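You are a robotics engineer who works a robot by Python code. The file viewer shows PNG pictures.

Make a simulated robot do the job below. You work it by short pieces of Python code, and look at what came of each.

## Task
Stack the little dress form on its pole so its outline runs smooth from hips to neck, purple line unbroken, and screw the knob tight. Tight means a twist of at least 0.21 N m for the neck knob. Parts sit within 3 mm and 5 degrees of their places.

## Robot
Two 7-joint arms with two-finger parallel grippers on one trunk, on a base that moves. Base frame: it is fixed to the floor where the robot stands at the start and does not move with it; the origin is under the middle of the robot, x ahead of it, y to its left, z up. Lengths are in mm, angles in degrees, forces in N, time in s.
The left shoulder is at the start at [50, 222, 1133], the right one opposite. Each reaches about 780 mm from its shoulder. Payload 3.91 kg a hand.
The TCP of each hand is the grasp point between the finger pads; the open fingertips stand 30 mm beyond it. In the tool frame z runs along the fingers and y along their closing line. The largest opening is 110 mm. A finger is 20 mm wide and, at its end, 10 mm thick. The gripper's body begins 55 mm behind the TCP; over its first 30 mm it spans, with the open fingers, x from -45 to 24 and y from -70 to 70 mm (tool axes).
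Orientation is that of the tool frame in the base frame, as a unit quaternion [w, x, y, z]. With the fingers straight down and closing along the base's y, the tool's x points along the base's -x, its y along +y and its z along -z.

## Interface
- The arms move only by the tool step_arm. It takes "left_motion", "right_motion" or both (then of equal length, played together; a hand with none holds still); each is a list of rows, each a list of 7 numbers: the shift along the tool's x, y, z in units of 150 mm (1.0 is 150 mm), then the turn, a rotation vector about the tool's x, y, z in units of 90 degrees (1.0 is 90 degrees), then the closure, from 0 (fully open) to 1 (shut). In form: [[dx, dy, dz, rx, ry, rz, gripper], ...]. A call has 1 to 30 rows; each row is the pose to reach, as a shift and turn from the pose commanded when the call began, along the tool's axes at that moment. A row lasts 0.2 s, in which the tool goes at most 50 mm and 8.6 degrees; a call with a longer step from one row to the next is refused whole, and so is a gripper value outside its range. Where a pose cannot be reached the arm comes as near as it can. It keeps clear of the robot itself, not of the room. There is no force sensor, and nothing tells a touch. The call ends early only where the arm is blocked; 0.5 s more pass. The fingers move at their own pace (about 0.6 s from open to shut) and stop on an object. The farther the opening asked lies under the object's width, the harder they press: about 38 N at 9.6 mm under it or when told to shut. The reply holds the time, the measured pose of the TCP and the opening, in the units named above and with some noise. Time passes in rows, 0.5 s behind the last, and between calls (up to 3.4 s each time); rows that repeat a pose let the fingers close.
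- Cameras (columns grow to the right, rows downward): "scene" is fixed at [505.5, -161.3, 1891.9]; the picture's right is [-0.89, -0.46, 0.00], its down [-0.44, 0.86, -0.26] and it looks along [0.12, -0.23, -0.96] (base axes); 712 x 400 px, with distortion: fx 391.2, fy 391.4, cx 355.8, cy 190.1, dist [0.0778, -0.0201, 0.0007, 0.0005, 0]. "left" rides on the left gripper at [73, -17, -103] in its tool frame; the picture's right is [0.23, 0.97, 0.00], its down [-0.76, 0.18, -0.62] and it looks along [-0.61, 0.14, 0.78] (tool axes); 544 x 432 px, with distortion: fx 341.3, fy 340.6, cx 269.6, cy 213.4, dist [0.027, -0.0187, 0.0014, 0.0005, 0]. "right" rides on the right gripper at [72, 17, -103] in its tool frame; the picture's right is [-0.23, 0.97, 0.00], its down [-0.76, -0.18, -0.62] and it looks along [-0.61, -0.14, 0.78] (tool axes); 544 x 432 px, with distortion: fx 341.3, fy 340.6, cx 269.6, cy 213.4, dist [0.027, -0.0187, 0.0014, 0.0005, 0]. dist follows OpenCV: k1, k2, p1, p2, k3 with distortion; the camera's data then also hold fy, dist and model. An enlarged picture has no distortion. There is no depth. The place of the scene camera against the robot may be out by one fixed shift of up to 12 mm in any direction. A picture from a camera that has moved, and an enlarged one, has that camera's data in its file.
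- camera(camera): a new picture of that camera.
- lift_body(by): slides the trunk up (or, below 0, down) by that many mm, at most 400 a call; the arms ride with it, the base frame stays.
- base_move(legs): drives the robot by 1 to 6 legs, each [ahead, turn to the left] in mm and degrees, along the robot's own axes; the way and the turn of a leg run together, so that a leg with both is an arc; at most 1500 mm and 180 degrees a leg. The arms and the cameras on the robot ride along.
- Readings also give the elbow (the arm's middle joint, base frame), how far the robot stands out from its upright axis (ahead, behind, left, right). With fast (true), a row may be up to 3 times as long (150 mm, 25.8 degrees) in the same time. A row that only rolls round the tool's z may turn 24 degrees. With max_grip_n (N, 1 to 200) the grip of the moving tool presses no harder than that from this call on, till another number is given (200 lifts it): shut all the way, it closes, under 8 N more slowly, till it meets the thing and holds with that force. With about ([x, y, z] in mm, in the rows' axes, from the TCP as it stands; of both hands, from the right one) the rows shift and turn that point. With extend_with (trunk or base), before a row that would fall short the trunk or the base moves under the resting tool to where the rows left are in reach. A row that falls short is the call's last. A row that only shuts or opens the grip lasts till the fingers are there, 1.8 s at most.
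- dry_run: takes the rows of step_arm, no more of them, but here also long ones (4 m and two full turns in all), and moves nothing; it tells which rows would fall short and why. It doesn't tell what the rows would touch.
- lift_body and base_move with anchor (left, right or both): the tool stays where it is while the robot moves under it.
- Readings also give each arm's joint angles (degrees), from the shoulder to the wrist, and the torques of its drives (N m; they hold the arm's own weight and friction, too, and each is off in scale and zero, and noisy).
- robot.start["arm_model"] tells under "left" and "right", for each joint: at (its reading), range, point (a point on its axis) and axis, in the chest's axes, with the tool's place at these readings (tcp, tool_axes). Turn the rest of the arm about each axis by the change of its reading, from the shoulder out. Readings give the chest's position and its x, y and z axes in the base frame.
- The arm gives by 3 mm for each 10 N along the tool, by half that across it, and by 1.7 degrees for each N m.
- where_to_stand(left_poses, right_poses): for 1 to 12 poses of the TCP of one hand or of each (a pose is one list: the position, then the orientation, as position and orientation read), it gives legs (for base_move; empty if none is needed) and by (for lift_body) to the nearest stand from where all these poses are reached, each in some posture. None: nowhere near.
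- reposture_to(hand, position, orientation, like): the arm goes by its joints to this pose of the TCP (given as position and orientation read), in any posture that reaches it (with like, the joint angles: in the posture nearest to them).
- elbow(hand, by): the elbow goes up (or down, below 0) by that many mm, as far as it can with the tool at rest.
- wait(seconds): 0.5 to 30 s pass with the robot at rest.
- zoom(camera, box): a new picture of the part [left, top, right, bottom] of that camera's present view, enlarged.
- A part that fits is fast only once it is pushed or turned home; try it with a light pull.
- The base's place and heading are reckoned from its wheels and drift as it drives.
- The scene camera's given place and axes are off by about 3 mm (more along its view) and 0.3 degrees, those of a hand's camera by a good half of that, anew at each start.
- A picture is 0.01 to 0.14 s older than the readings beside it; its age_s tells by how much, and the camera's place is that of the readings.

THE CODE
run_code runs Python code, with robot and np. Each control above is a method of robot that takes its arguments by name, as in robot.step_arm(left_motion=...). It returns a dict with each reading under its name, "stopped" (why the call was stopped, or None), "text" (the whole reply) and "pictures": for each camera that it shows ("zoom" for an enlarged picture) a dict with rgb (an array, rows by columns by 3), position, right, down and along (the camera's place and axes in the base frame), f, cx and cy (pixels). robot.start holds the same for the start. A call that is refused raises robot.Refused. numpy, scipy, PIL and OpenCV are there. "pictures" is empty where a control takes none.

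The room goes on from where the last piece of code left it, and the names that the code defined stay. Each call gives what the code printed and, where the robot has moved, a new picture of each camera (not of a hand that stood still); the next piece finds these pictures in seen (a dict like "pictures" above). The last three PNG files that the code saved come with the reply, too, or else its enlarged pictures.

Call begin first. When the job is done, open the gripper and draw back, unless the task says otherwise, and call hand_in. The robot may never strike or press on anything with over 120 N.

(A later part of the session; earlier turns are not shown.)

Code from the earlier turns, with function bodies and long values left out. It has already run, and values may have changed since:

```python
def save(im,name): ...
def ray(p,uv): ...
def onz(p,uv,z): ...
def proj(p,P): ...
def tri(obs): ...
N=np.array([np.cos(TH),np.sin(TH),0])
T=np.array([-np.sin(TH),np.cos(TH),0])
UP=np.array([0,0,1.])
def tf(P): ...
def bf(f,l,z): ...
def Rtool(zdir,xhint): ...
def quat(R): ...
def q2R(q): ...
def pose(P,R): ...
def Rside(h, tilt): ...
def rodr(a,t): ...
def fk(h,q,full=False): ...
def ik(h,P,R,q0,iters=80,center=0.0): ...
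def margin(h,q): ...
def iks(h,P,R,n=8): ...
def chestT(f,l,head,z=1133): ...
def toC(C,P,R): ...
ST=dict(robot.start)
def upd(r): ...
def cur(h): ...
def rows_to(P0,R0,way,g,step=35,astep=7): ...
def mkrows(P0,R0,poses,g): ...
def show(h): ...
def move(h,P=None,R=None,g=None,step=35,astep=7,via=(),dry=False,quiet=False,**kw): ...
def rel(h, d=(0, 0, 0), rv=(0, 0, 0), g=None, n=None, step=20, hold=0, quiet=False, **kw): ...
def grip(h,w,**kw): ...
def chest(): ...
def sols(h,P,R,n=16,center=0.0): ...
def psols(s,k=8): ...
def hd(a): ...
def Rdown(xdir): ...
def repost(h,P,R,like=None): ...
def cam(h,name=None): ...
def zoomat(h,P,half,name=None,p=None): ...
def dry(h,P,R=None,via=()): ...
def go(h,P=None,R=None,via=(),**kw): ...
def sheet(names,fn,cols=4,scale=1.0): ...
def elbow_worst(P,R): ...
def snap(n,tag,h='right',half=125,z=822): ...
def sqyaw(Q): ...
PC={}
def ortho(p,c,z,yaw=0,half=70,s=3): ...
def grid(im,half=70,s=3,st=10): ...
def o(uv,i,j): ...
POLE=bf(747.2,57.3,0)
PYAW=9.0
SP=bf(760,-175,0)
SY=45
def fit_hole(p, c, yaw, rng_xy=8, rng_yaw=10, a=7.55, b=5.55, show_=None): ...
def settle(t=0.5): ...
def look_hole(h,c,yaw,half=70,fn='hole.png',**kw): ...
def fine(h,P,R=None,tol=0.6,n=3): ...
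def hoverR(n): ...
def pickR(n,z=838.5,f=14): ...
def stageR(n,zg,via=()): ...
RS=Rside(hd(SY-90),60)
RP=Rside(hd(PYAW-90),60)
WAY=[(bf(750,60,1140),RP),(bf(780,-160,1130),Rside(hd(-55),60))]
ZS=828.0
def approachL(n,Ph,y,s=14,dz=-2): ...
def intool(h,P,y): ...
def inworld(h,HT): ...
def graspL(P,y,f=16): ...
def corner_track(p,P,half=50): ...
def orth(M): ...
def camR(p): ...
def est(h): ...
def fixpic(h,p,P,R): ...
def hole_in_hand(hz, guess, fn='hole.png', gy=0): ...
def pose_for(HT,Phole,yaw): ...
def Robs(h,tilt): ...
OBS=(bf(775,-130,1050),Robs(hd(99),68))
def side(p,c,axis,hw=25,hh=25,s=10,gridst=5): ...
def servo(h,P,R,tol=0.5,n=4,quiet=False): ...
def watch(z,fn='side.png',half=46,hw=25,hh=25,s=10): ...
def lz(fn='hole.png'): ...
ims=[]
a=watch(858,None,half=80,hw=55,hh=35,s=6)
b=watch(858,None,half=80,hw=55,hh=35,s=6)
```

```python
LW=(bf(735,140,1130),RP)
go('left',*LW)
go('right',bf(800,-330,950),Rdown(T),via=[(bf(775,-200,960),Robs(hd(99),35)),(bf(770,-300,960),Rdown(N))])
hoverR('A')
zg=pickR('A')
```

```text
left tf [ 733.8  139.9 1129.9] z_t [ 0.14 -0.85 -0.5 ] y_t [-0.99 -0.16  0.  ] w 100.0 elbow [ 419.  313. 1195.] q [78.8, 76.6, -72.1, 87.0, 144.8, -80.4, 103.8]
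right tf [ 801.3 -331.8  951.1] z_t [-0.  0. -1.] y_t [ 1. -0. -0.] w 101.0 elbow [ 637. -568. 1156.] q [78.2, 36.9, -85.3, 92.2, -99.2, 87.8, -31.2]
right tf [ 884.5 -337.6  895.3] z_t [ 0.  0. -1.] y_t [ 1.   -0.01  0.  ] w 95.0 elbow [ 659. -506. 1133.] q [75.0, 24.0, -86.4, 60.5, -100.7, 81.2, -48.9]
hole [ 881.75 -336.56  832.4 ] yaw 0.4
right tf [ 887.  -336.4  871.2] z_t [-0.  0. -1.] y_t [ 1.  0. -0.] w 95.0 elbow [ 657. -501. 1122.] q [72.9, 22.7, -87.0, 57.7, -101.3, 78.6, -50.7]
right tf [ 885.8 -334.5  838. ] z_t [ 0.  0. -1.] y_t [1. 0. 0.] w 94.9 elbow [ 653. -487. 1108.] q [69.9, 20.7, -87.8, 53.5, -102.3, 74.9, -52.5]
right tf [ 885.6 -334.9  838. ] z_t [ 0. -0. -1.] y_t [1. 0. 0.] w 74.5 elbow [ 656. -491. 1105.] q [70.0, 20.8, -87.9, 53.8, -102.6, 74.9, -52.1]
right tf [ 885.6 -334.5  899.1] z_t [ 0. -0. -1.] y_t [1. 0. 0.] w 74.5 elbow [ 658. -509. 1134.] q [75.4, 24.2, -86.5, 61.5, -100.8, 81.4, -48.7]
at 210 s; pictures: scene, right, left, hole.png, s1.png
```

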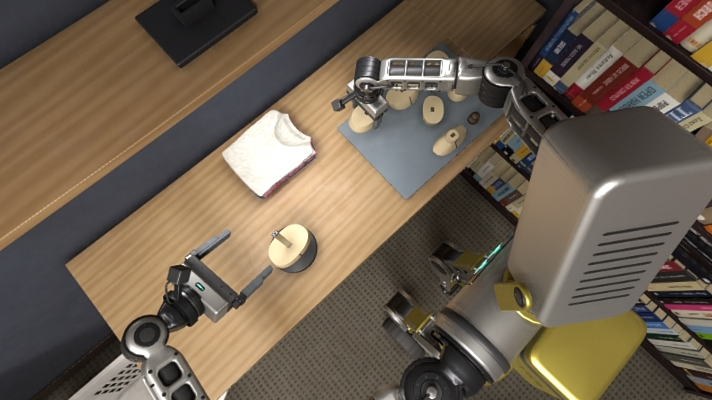

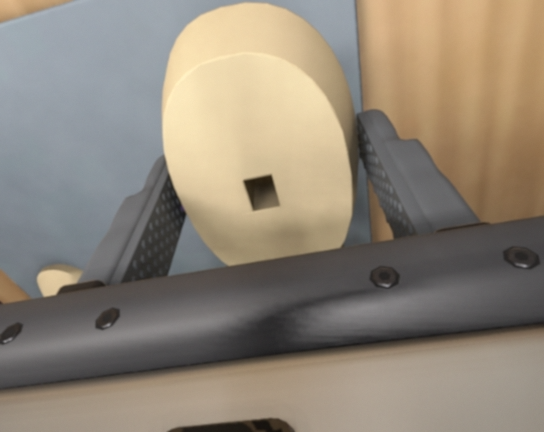

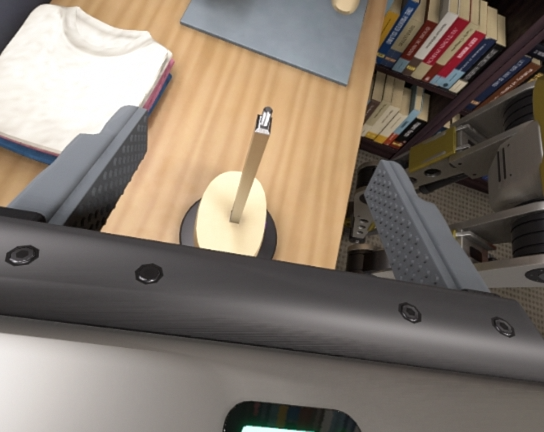

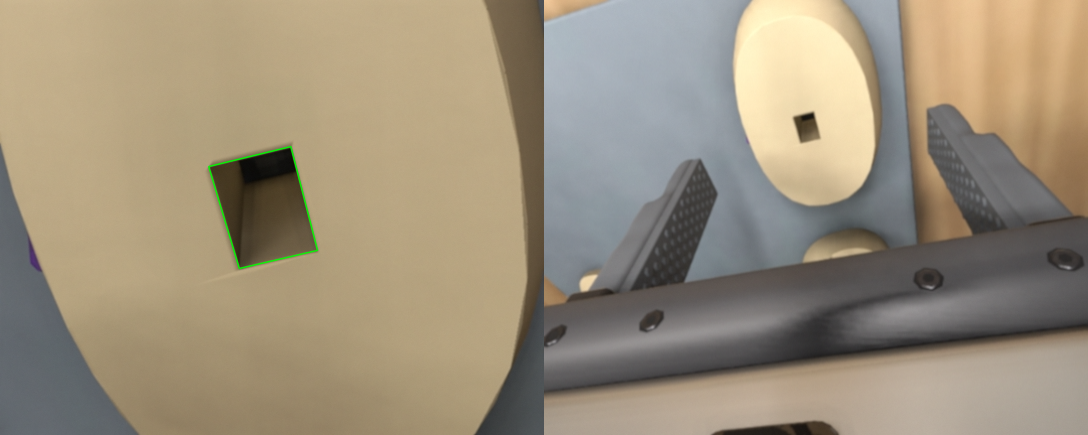

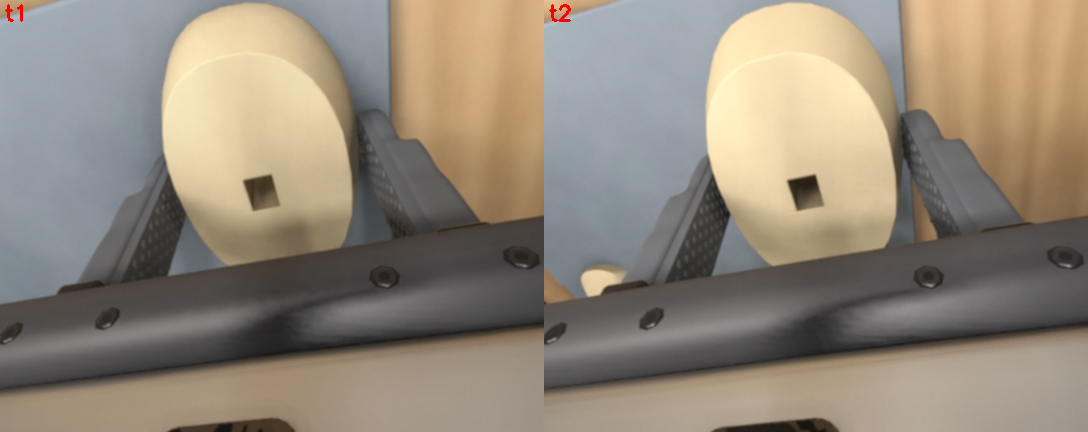

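```python
ZTAB=798.5
RPARK=(bf(760,-420,930),Rdown(T))
def fetchL(n,PS,YS):
    go('right',*RPARK,quiet=True)
    d=hd(SY-90)
    go('left',SP+UP*890-d*30,RS,via=WAY+[(SP+UP*980-d*10,RS)],g=0.03,quiet=True)
    P,y=look_hole('left',PS*[1,1,0]+UP*ZS+hd(SY)*3,YS)
    c,R=approachL(n,P,y)
    P,y=look_hole('left',P,y)
    return P,y
PS,YS=stageR('A',zg,via=[(bf(790,-300,zg+60),Rdown(hd(100)))])
P,y=fetchL('A',PS,YS)
```

```text
right tf [ 764.6 -173.8  842.4] z_t [-0. -0. -1.] y_t [ 0.71  0.7  -0.  ] w 74.5 elbow [ 660. -436. 1100.] q [69.9, 9.7, -94.8, 75.5, -107.5, 77.7, -62.3]
right tf [ 762.8 -172.3  832.7] z_t [ 0.  0. -1.] y_t [0.7  0.71 0.  ] w 74.5 elbow [ 659. -432. 1095.] q [69.1, 9.5, -95.3, 75.1, -108.3, 76.4, -62.6]
right tf [ 762.8 -172.3  832.7] z_t [ 0.  0. -1.] y_t [0.7  0.71 0.  ] w 95.3 elbow [ 659. -432. 1095.] q [69.1, 9.5, -95.3, 75.1, -108.3, 76.4, -62.6]
right tf [ 762.4 -172.1  892.1] z_t [ 0.  0. -1.] y_t [0.7  0.71 0.  ] w 95.3 elbow [ 667. -446. 1123.] q [74.5, 11.6, -92.3, 81.4, -104.4, 82.3, -60.4]
hole [ 759.86 -172.88  828.5 ] yaw 45.4
  OFF by 4.4 0.3
hole [ 763.51 -174.77  828.  ] yaw 45.0
left tf [ 746.3 -152.4  864.2] z_t [ 0.61 -0.61 -0.5 ] y_t [-0.71 -0.7  -0.01] w 99.4 elbow [ 605.  171. 1157.] q [83.3, 29.0, -134.9, 108.4, 148.5, 36.7, 121.2]
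left tf [ 756.4 -162.1  826. ] z_t [ 0.61 -0.61 -0.5 ] y_t [-0.7  -0.71  0.  ] w 99.4 elbow [ 600.  160. 1118.] q [73.6, 27.3, -129.3, 98.9, 144.5, 33.5, 120.9]
hole [ 763.61 -174.33  828.  ] yaw 45.1
at 235 s; pictures: scene, right, left, hole.png
```

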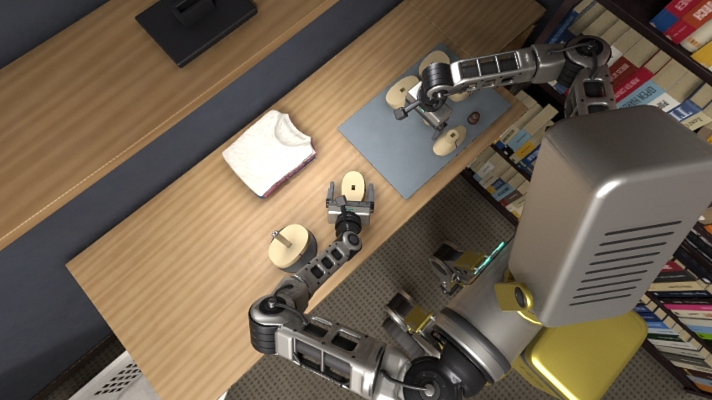

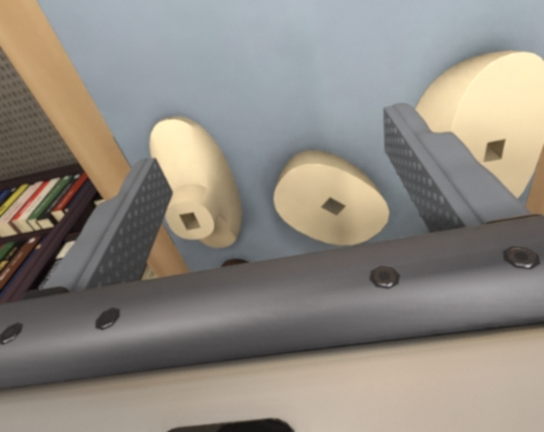

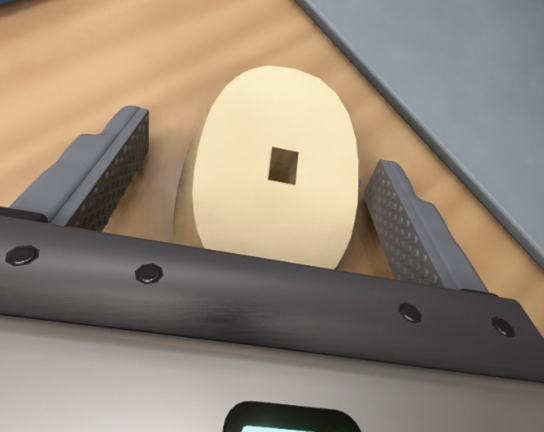

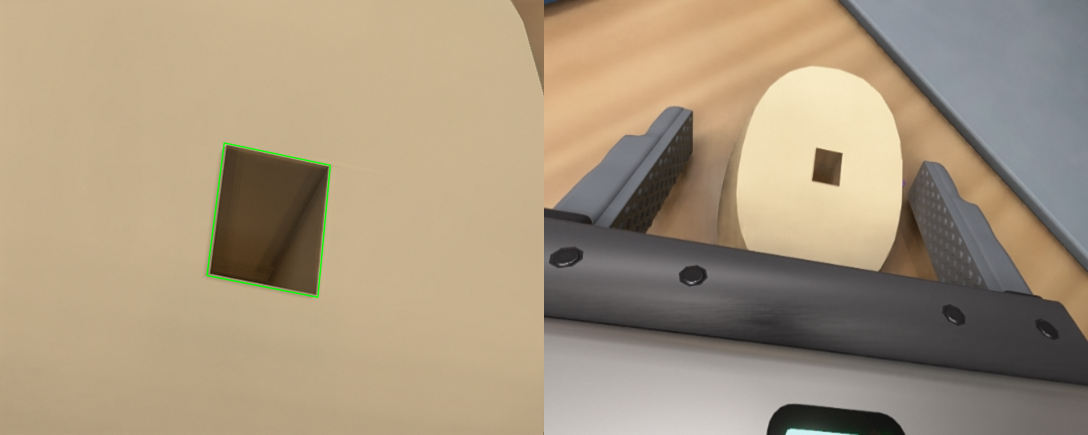

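```python
def takeL(n,f=16,guess=(14,-2)):
    z0=est('left')[0][2]
    grip('left',0,max_grip_n=f,hold=3);settle()
    z1=est('left')[0][2];hz=ZS-(z0+z1)/2
    HT=hole_in_hand(hz,guess,'h1.png')
    rel('left',(0,0,30),step=10,quiet=True)
    HT=hole_in_hand(hz,guess,'h2.png')
    return HT
def carryL(HT,th=30):
    Pa,Ra=pose_for(HT,POLE+UP*(1078+th+25),PYAW)
    P0,R0=cur('left')
    go('left',Pa,Ra,via=[(P0*[1,1,0]+UP*960+N*10-T*10,R0),(bf(785,-165,1135+th-30),Rside(hd(-55),60))],step=30,quiet=True)
    go('right',*OBS,via=[(bf(770,-300,1020),Rdown(N))],quiet=True)
    Pa,Ra=pose_for(HT,POLE+UP*(1078+th+3),PYAW)
    servo('left',Pa,Ra,n=3)
    a=watch(1078,None);b=watch(1090,None,half=80,hw=50,hh=50,s=5)
    save(np.hstack([a,b]),'side.png')
HT=takeL('A');carryL(HT)
```

```text
left tf [ 756.5 -162.   826. ] z_t [ 0.61 -0.61 -0.5 ] y_t [-0.71 -0.71  0.01] w 73.3 elbow [ 600.  160. 1118.] q [73.6, 27.3, -129.3, 99.0, 144.5, 33.5, 120.9]
hole: ahead 13.33 left -0.74 up 2.25 yaw 0.82
hole: ahead 13.33 left -0.75 up 2.25 yaw 0.70
servo left-over [ 0.17  1.62 -0.7 ] [-0.2   0.03 -0.08]
at 253 s; pictures: scene, right, left, h1.png, h2.png, side.png
```

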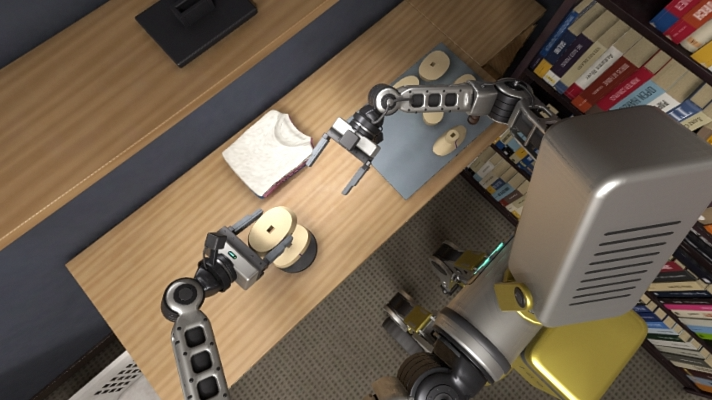

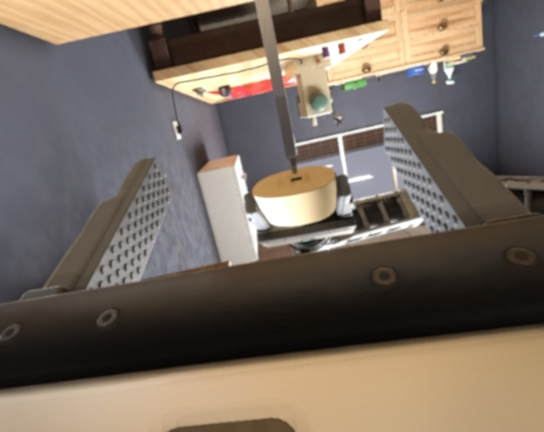

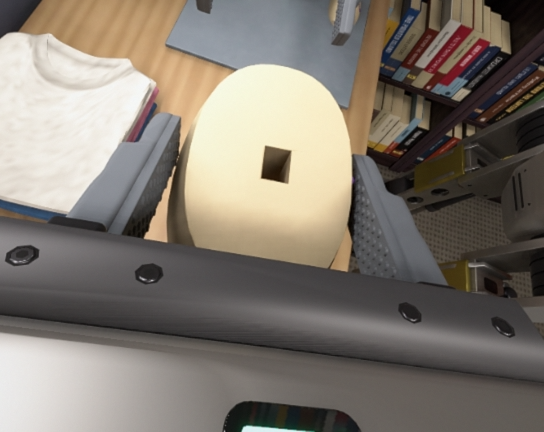

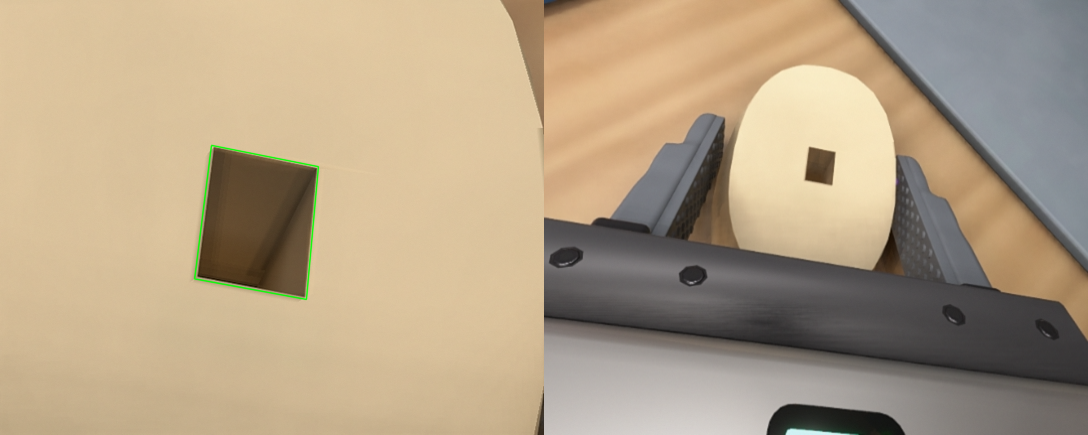

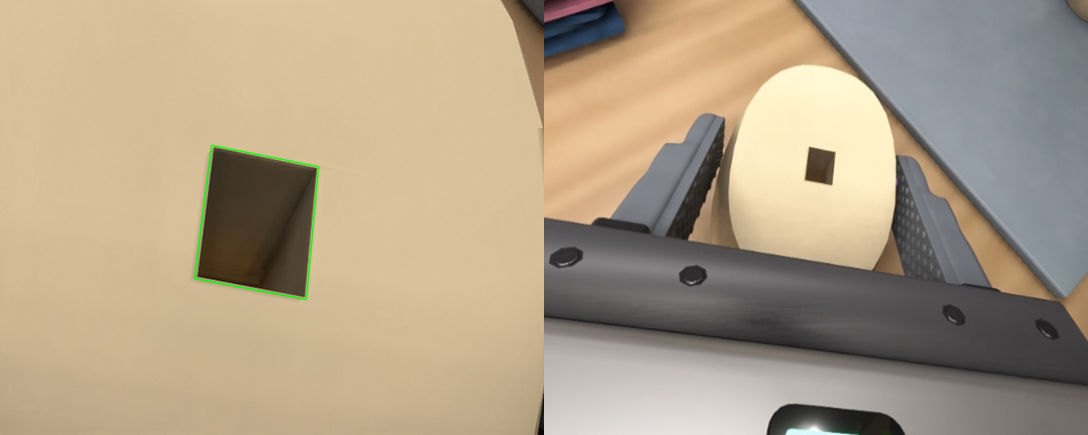

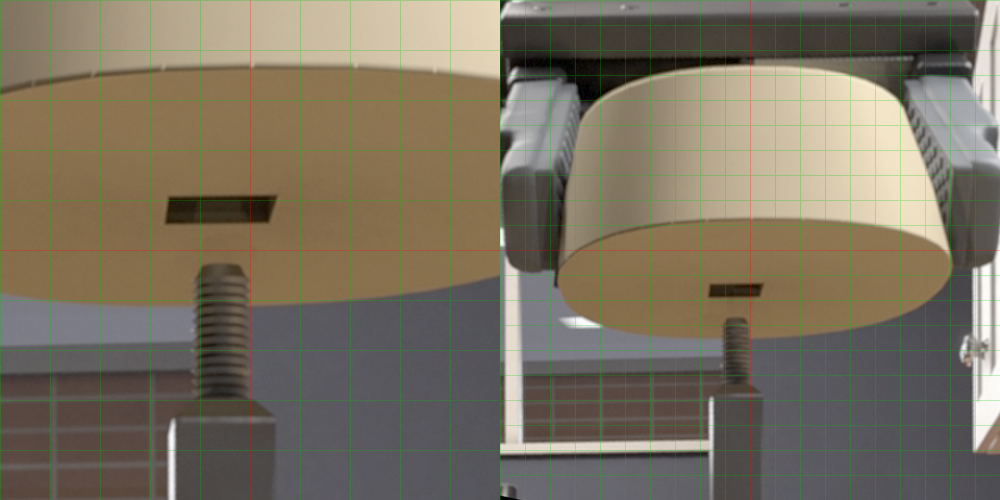

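```python
def thread(dn=0,dt=0,gap=5.6):
    rel('left',hd(PYAW)*dn+hd(PYAW+90)*dt-UP*(gap+9),step=4,quiet=True);settle();a=watch(1066,None)
    rel('left',-UP*12,step=2,quiet=True);settle();b=watch(1066,None);c=lz(None)
    save(np.hstack([a,b]),'side.png');save(c['rgb'],'hole.png');show('left')
thread()
```

```text
left tf [ 746.1   71.8 1079.3] z_t [ 0.12 -0.86 -0.5 ] y_t [-0.99 -0.14 -0.01] w 73.3 elbow [ 445.  304. 1219.] q [100.1, 71.5, -108.5, 94.2, 153.5, -62.6, 95.1]
at 257 s; pictures: scene, left, side.png, hole.png
```

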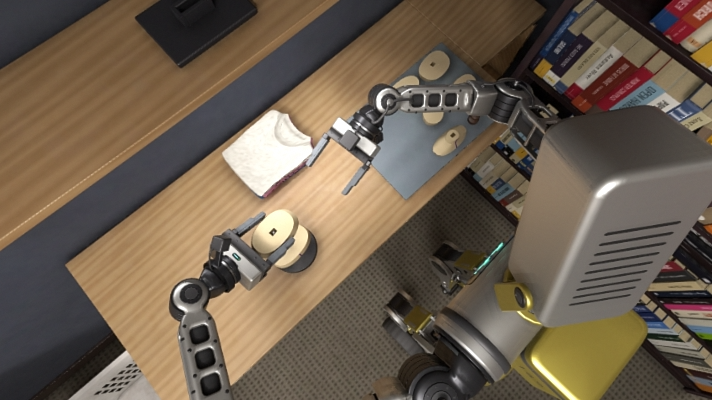

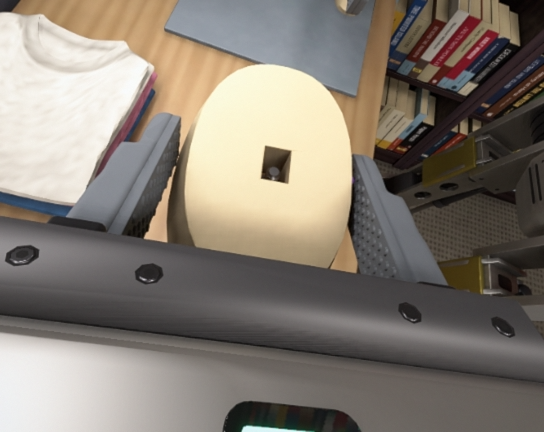

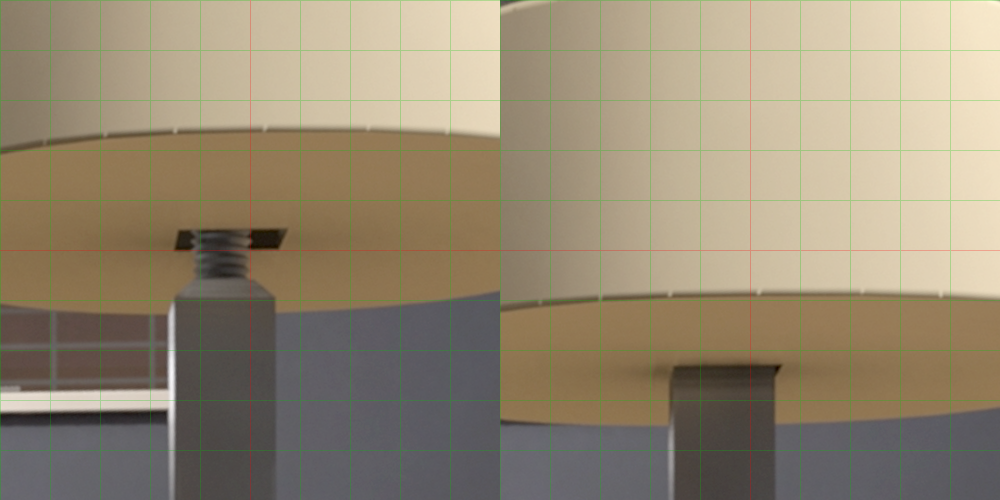

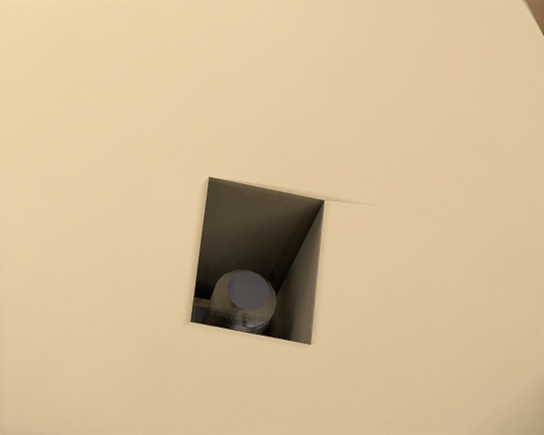

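```python
def slide(HT,k,dn=0,dt=0,above=6):
    hz=(Rside(-T,60)@HT[0])[2];zs=852.3+30*k-hz
    z=est('left')[0][2];ims=[];D=z-(zs+above);n=max(1,int(np.ceil(D/60)))
    for i in range(n):
        rel('left',(hd(PYAW)*dn+hd(PYAW+90)*dt)*(i==0)-UP*D/n,step=6,quiet=True);settle();ims.append(lz(None)['rgb'])
    save(np.hstack(ims),'hole.png');print('seat tcp z',zs,'now',tf(est('left')[0]))
    zc=852.3+30*(k-1)
    go('right',bf(775,-130,zc+30),Robs(hd(99),62),quiet=True)
    settle();watch(zc+5,'side.png',half=80,hw=55,hh=35,s=8)
    return zs
zs=slide(HT,2,dn=-0.6)
```

```text
seat tcp z 910.0494128978321 now [745.47  71.26 919.31]
at 267 s; pictures: scene, right, left, hole.png, side.png
```

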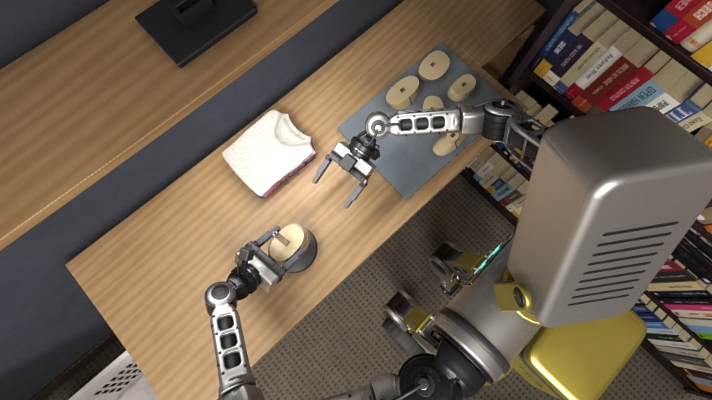

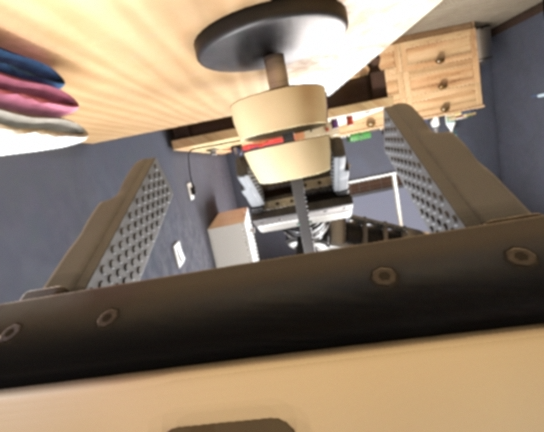

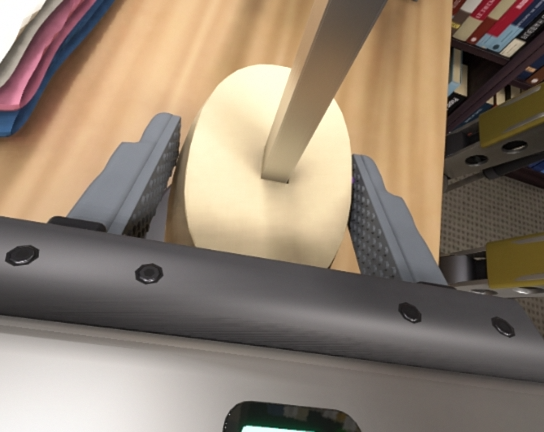

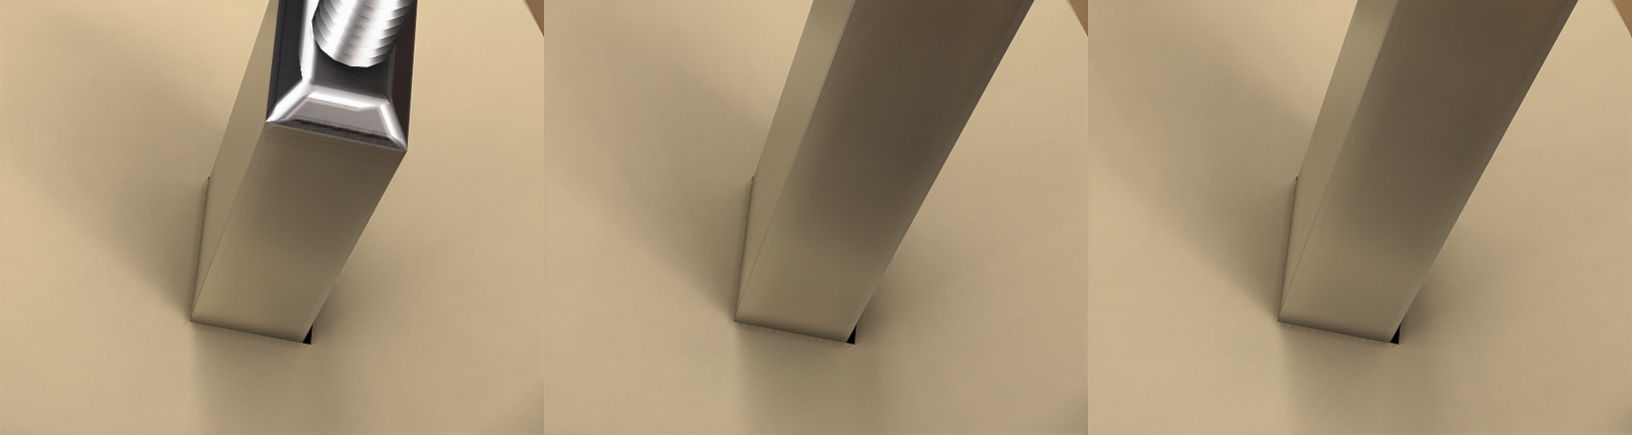

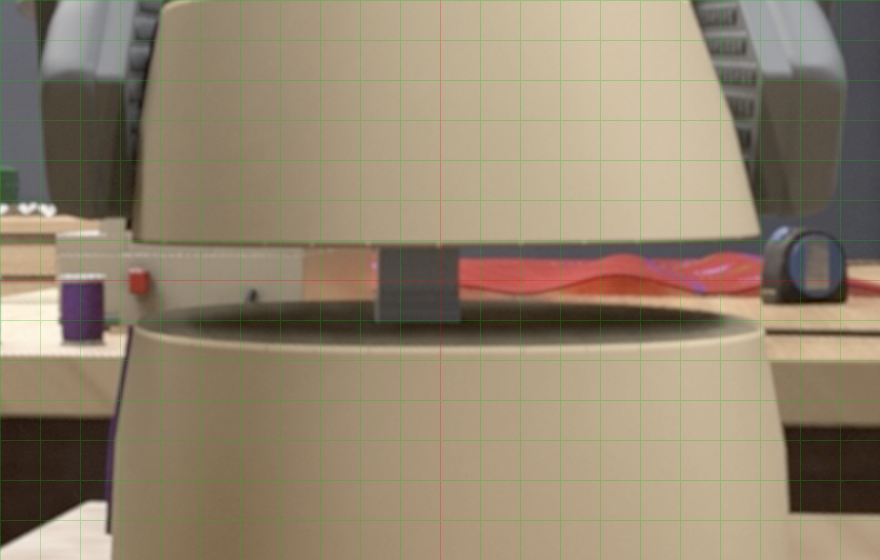

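```python
def seat(gap,k,dn=0,dt=0,w=100):
    zc=852.3+30*(k-1)
    rel('left',hd(PYAW)*dn+hd(PYAW+90)*dt-UP*gap,step=2,quiet=True);settle();a=watch(zc,None,half=80,hw=55,hh=35,s=6)
    print('seated tcp',tf(est('left')[0]))
    grip('left',w,hold=1,quiet=True);settle();b=watch(zc,None,half=80,hw=55,hh=35,s=6)
    save(np.hstack([a,b]),'side.png')
    rel('left',hd(PYAW+90)*70+UP*40,step=20,quiet=True)
    go('left',*LW,quiet=True)
def backR():
    z=max(960,cur('right')[0][2])
    go('right',bf(790,-380,950),Rdown(T),via=[(bf(775,-200,z),Robs(hd(99),35)),(bf(770,-300,z),Rdown(N))],quiet=True)
seat(10.6,2,dn=0.3,dt=0.4)
backR();print(elbow_worst(PC['D']['P'],Rdown(T)),elbow_worst(PC['D']['P']+UP*63,Rdown(T)))
hoverR('D');print(ST['stands out'])
```

```text
seated tcp [745.9   71.79 908.54]
-676.7512430819778 -687.9518157384517
right tf [ 780.1 -634.4  893.5] z_t [ 0.  0. -1.] y_t [ 1.   -0.08  0.  ] w 86.3 elbow [ 512. -688. 1176.] q [72.8, 70.6, -91.2, 81.5, -93.0, 71.7, -70.3]
hole [ 779.19 -632.42  832.4 ] yaw -0.2
[502.0, 293.0, 563.0, 552.0]
at 284 s; pictures: scene, right, left, side.png, hole.png
```

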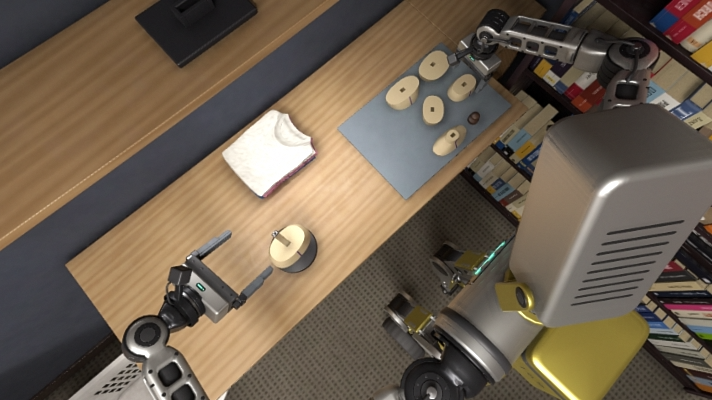

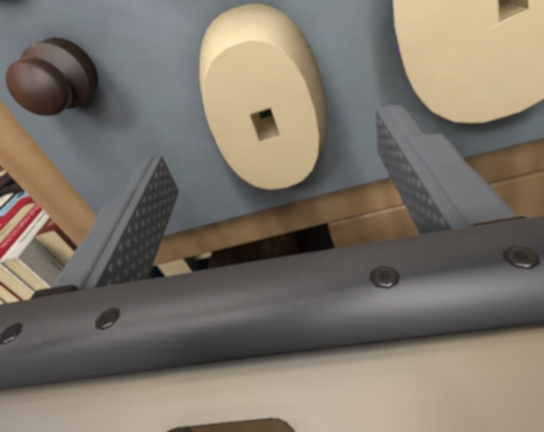

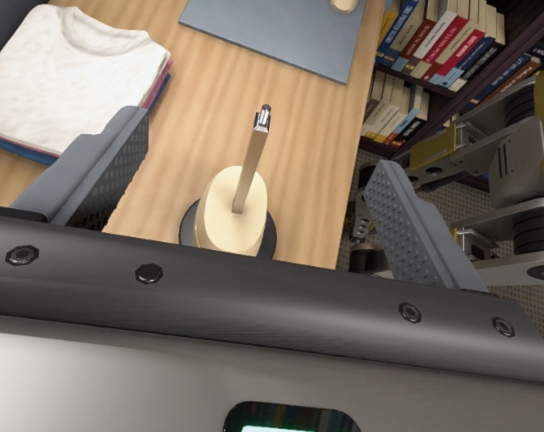

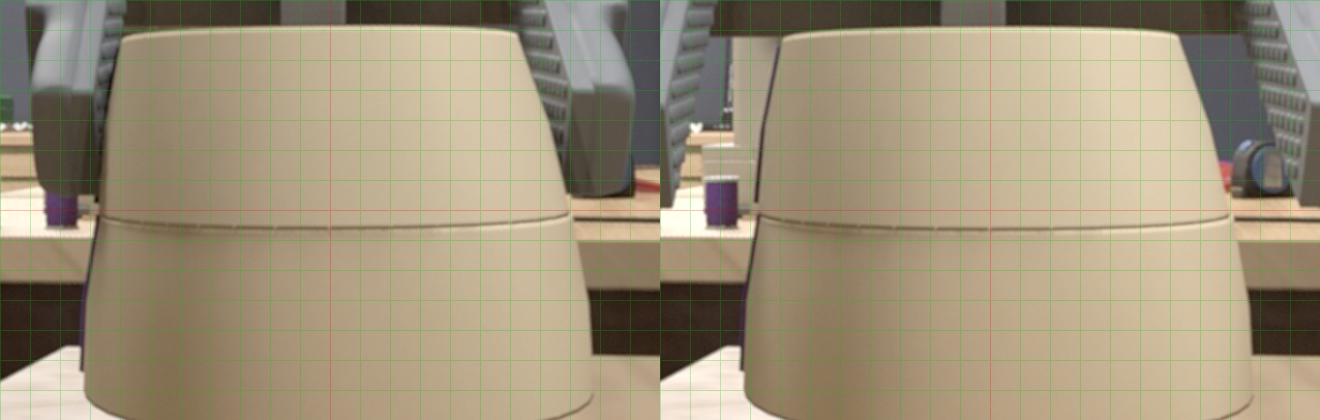

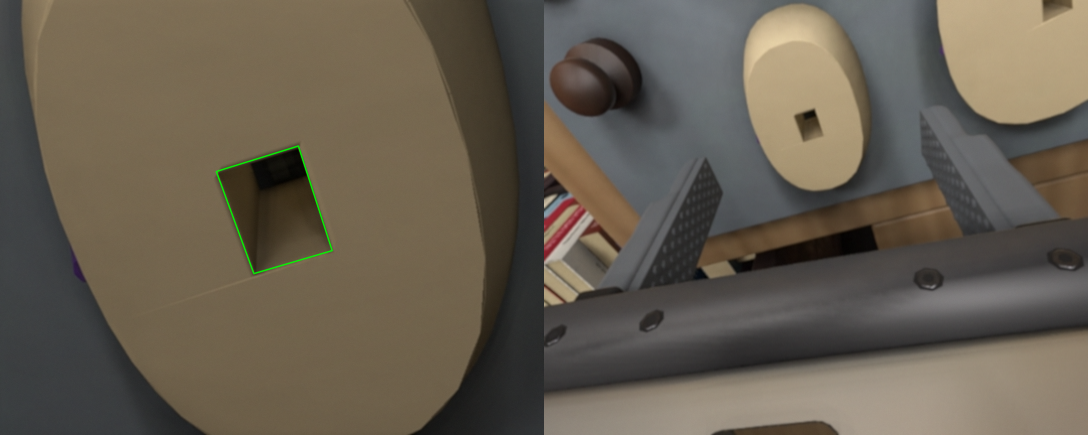

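```python
grip('right',78,quiet=True)
zg=pickR('D')
```

```text
OFF by 3.1 0.4
right tf [ 782.1 -631.3  869.8] z_t [ 0.  0. -1.] y_t [ 1.   -0.01  0.  ] w 77.7 elbow [ 514. -684. 1167.] q [70.0, 68.7, -91.8, 79.5, -93.4, 68.5, -74.4]
right tf [ 779.8 -631.8  838.7] z_t [ 0.  0. -1.] y_t [ 1.   -0.01  0.  ] w 77.7 elbow [ 524. -675. 1152.] q [66.4, 66.5, -92.5, 76.2, -93.5, 64.2, -75.2]
right tf [ 780.  -632.   838.8] z_t [ 0.  0. -1.] y_t [ 1.   -0.01  0.  ] w 62.8 elbow [ 524. -675. 1152.] q [66.4, 66.5, -92.5, 76.2, -93.5, 64.2, -75.2]
right tf [ 777.7 -632.3  900.3] z_t [ 0.  0. -1.] y_t [ 1.   -0.01  0.  ] w 62.8 elbow [ 508. -689. 1178.] q [72.2, 71.3, -89.5, 83.1, -93.7, 72.9, -73.6]
at 296 s; pictures: scene, right, s1.png
```

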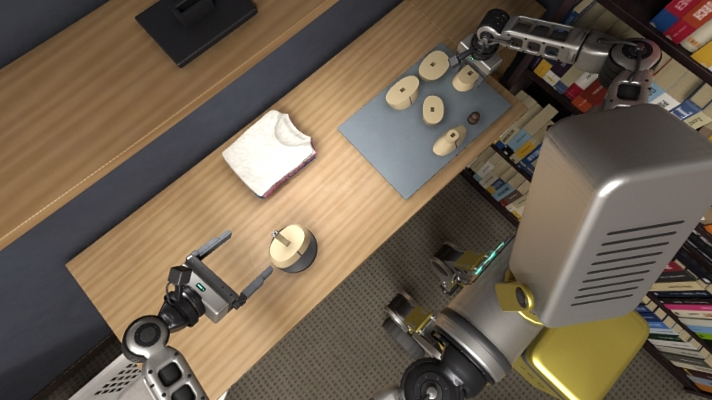

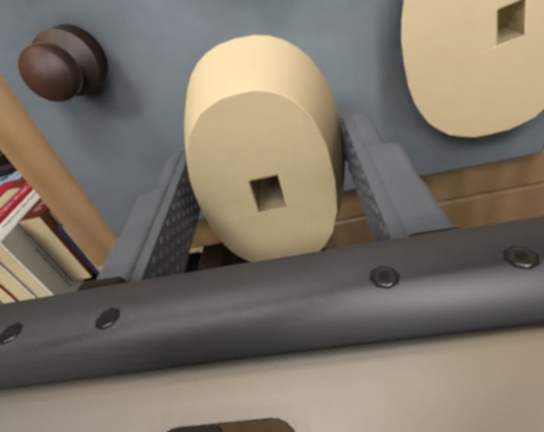

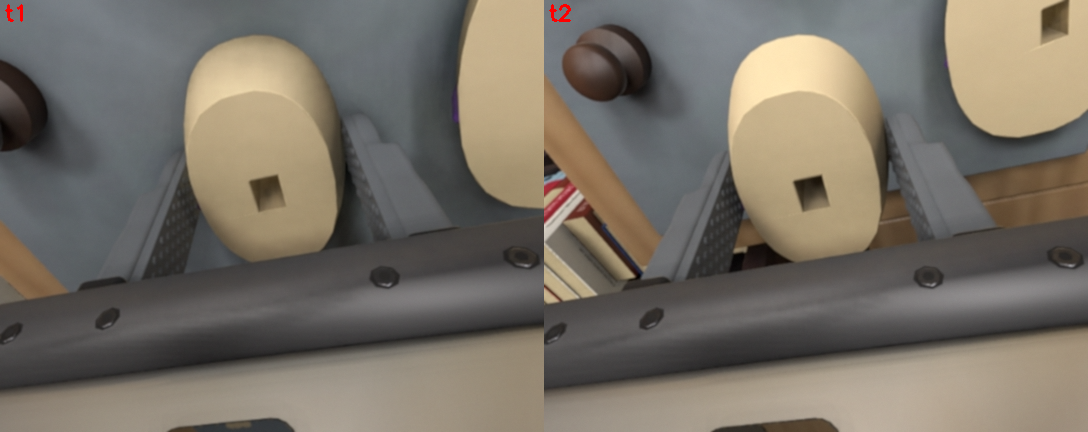

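```python
PS,YS=stageR('D',zg,via=[(bf(790,-300,zg+60),Rdown(hd(100)))])
P,y=fetchL('D',PS,YS)
```

```text
OFF by 3.1 0.1
right tf [ 760.9 -174.3  843.1] z_t [ 0.  0. -1.] y_t [0.71 0.71 0.  ] w 62.8 elbow [ 662. -435. 1107.] q [70.5, 9.9, -97.2, 76.0, -106.6, 75.5, -61.9]
right tf [ 760.9 -175.1  833.9] z_t [ 0.  0. -1.] y_t [0.71 0.71 0.  ] w 62.8 elbow [ 661. -436. 1106.] q [69.8, 9.7, -97.7, 75.2, -107.1, 74.7, -62.2]
right tf [ 761.4 -176.4  835.6] z_t [ 0.  0. -1.] y_t [0.71 0.71 0.  ] w 83.8 elbow [ 660. -433. 1106.] q [69.8, 9.7, -97.6, 75.1, -107.0, 74.7, -62.3]
right tf [ 761.1 -175.4  894.2] z_t [ 0.  0. -1.] y_t [0.71 0.71 0.  ] w 83.8 elbow [ 667. -444. 1137.] q [75.4, 11.8, -94.5, 81.6, -103.3, 80.6, -59.9]
hole [ 759.79 -175.86  828.5 ] yaw 45.8
  OFF by 4.0 0.3
hole [ 764.56 -176.7   828.  ] yaw 45.8
left tf [ 745.3 -157.9  865.5] z_t [ 0.62 -0.6  -0.5 ] y_t [-0.7  -0.72 -0.  ] w 87.7 elbow [ 611.  167. 1159.] q [83.0, 27.7, -134.8, 108.6, 150.4, 38.6, 120.6]
left tf [ 754.9 -166.3  826.7] z_t [ 0.62 -0.6  -0.5 ] y_t [-0.7  -0.72 -0.  ] w 87.7 elbow [ 604.  158. 1115.] q [74.8, 26.3, -130.2, 100.3, 147.1, 35.6, 119.8]
hole [ 763.59 -177.33  828.  ] yaw 45.7
at 324 s; pictures: scene, right, left, hole.png
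```

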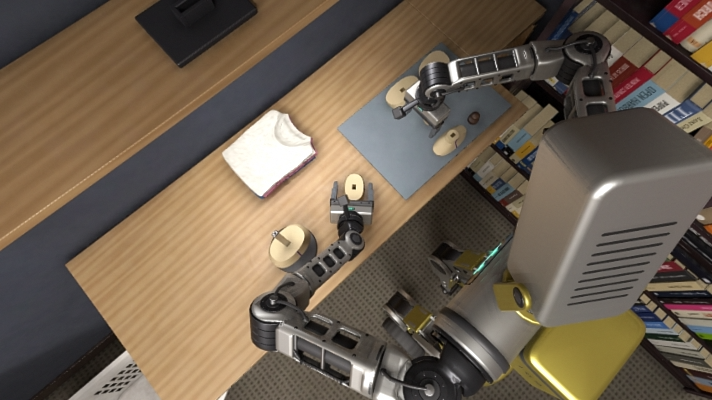

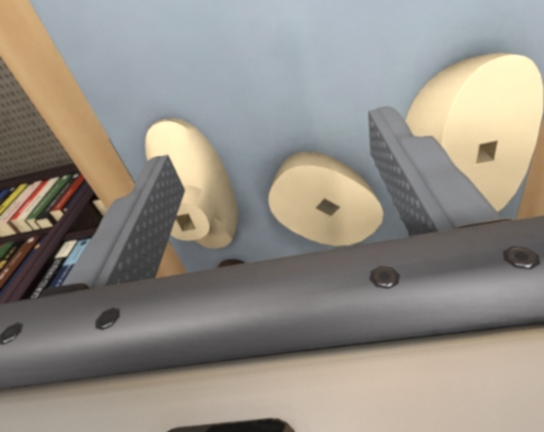

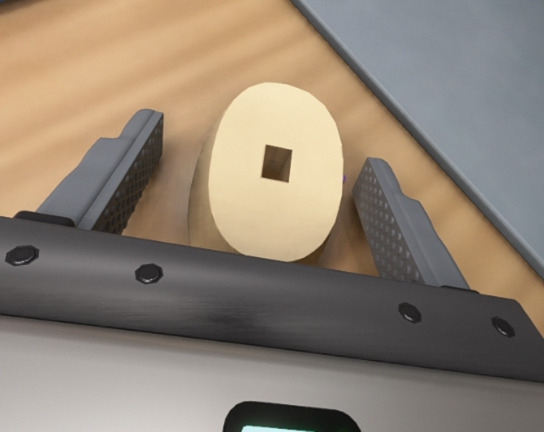

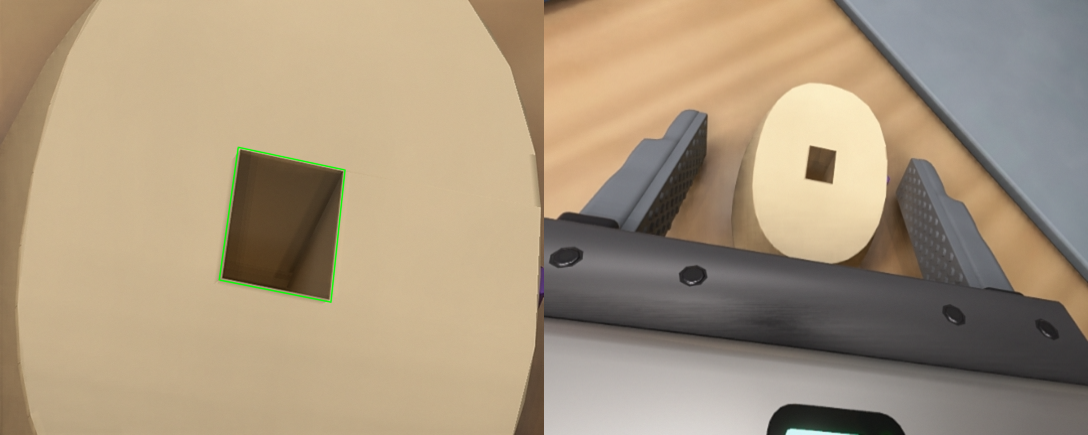

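```python
HT=takeL('D',guess=(14,0));carryL(HT)
```

```text
left tf [ 754.8 -166.3  826.7] z_t [ 0.62 -0.6  -0.5 ] y_t [-0.7  -0.72 -0.  ] w 61.4 elbow [ 604.  158. 1115.] q [74.8, 26.3, -130.2, 100.3, 147.1, 35.6, 119.7]
hole: ahead 13.91 left 1.32 up 1.91 yaw 0.91
hole: ahead 13.93 left 1.31 up 1.91 yaw 0.94
  OFF by 5.6 0.3
servo left-over [-0.93  0.23  0.44] [ 0.23 -0.09  0.32]
at 342 s; pictures: scene, right, left, h1.png, h2.png, side.png
```

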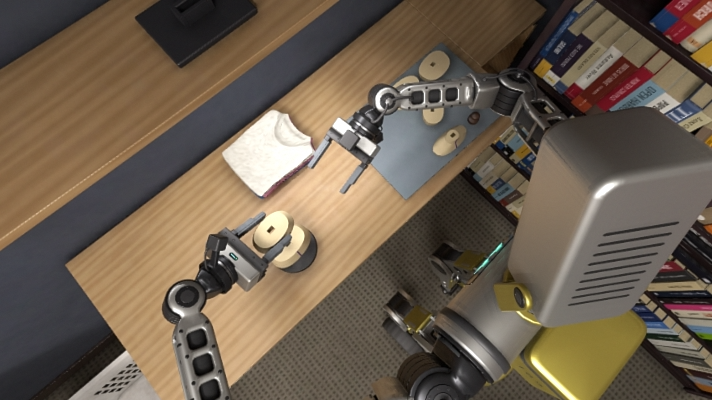

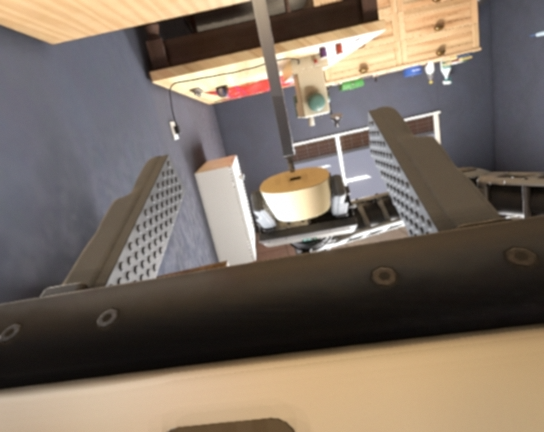

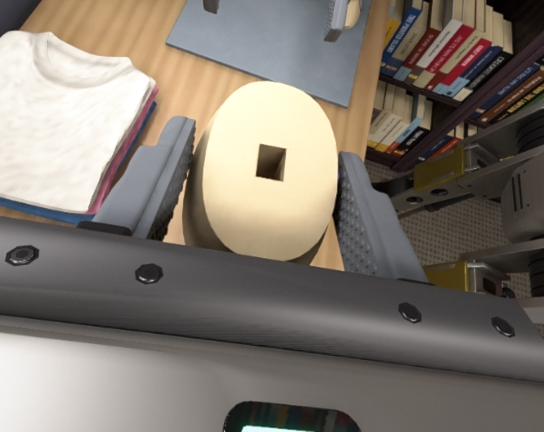

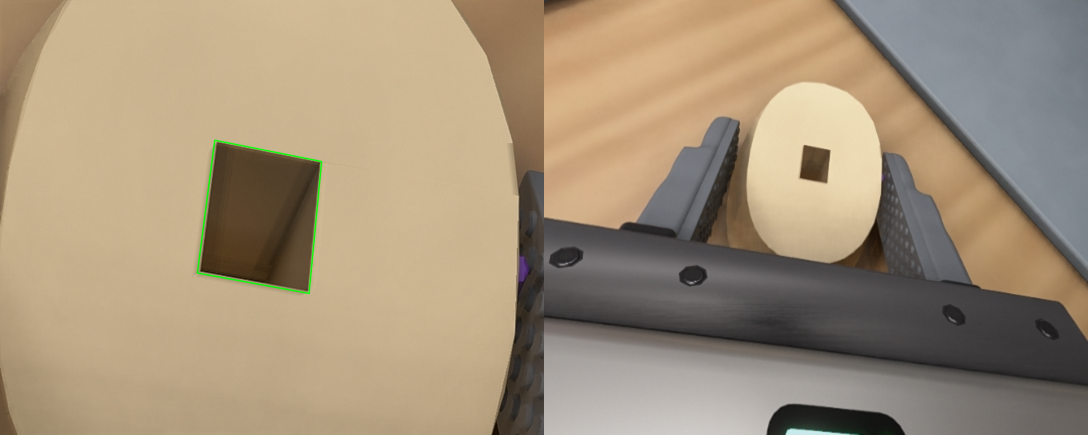

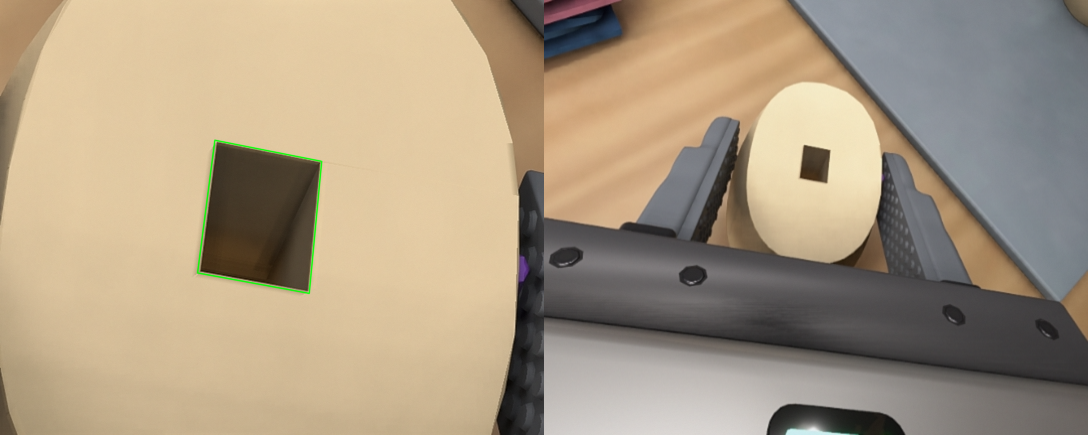

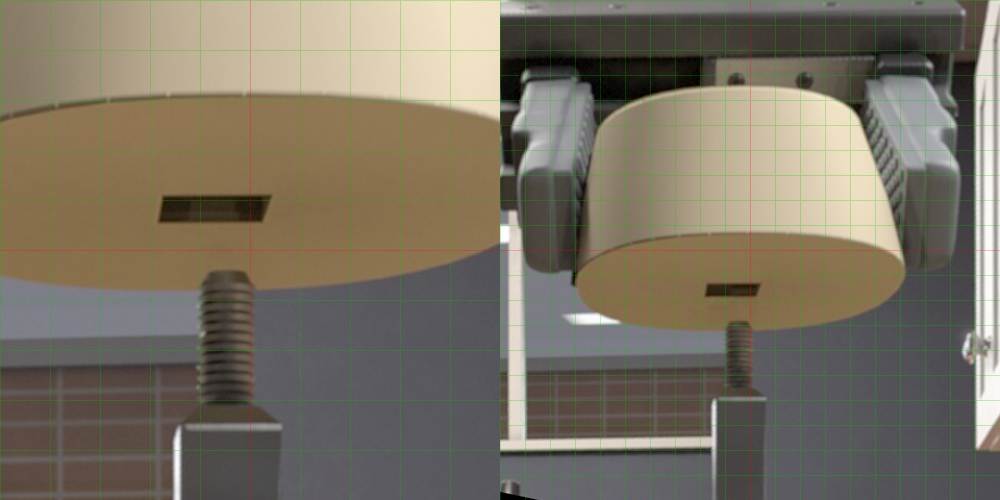

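```python
thread(dn=1.0,dt=0.3,gap=6.3)
```

```text
left tf [ 743.4   73.2 1083.4] z_t [ 0.13 -0.85 -0.51] y_t [-0.99 -0.14 -0.01] w 61.4 elbow [ 444.  307. 1216.] q [100.2, 72.2, -107.4, 95.2, 152.4, -62.7, 96.6]
at 345 s; pictures: scene, left, side.png, hole.png
```

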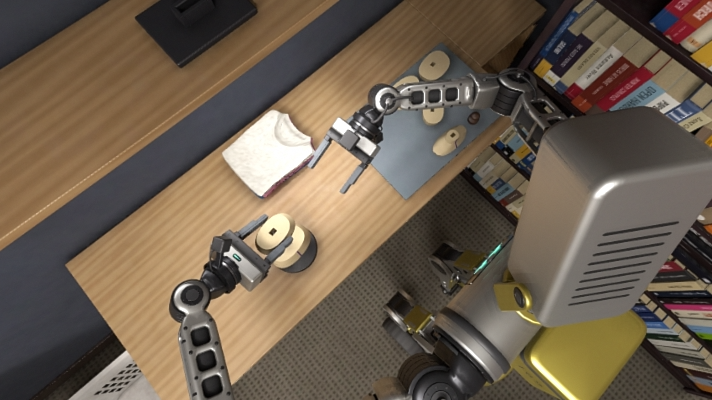

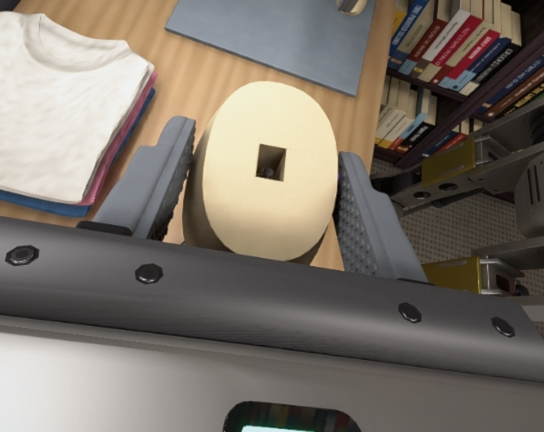

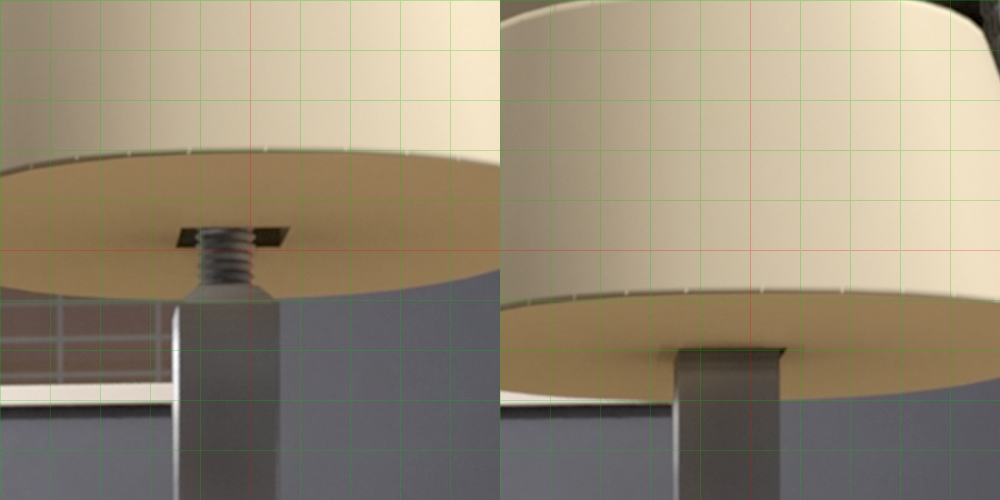

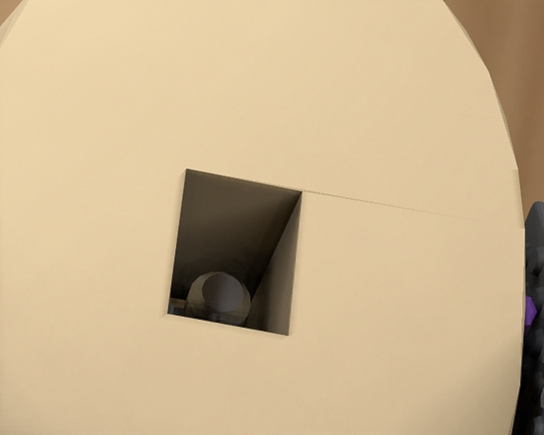

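```python
zs=slide(HT,3,dn=0,dt=0.3)
```

```text
seat tcp z 940.3928484803566 now [743.52  71.86 946.08]
at 355 s; pictures: scene, right, left, hole.png, side.png
```

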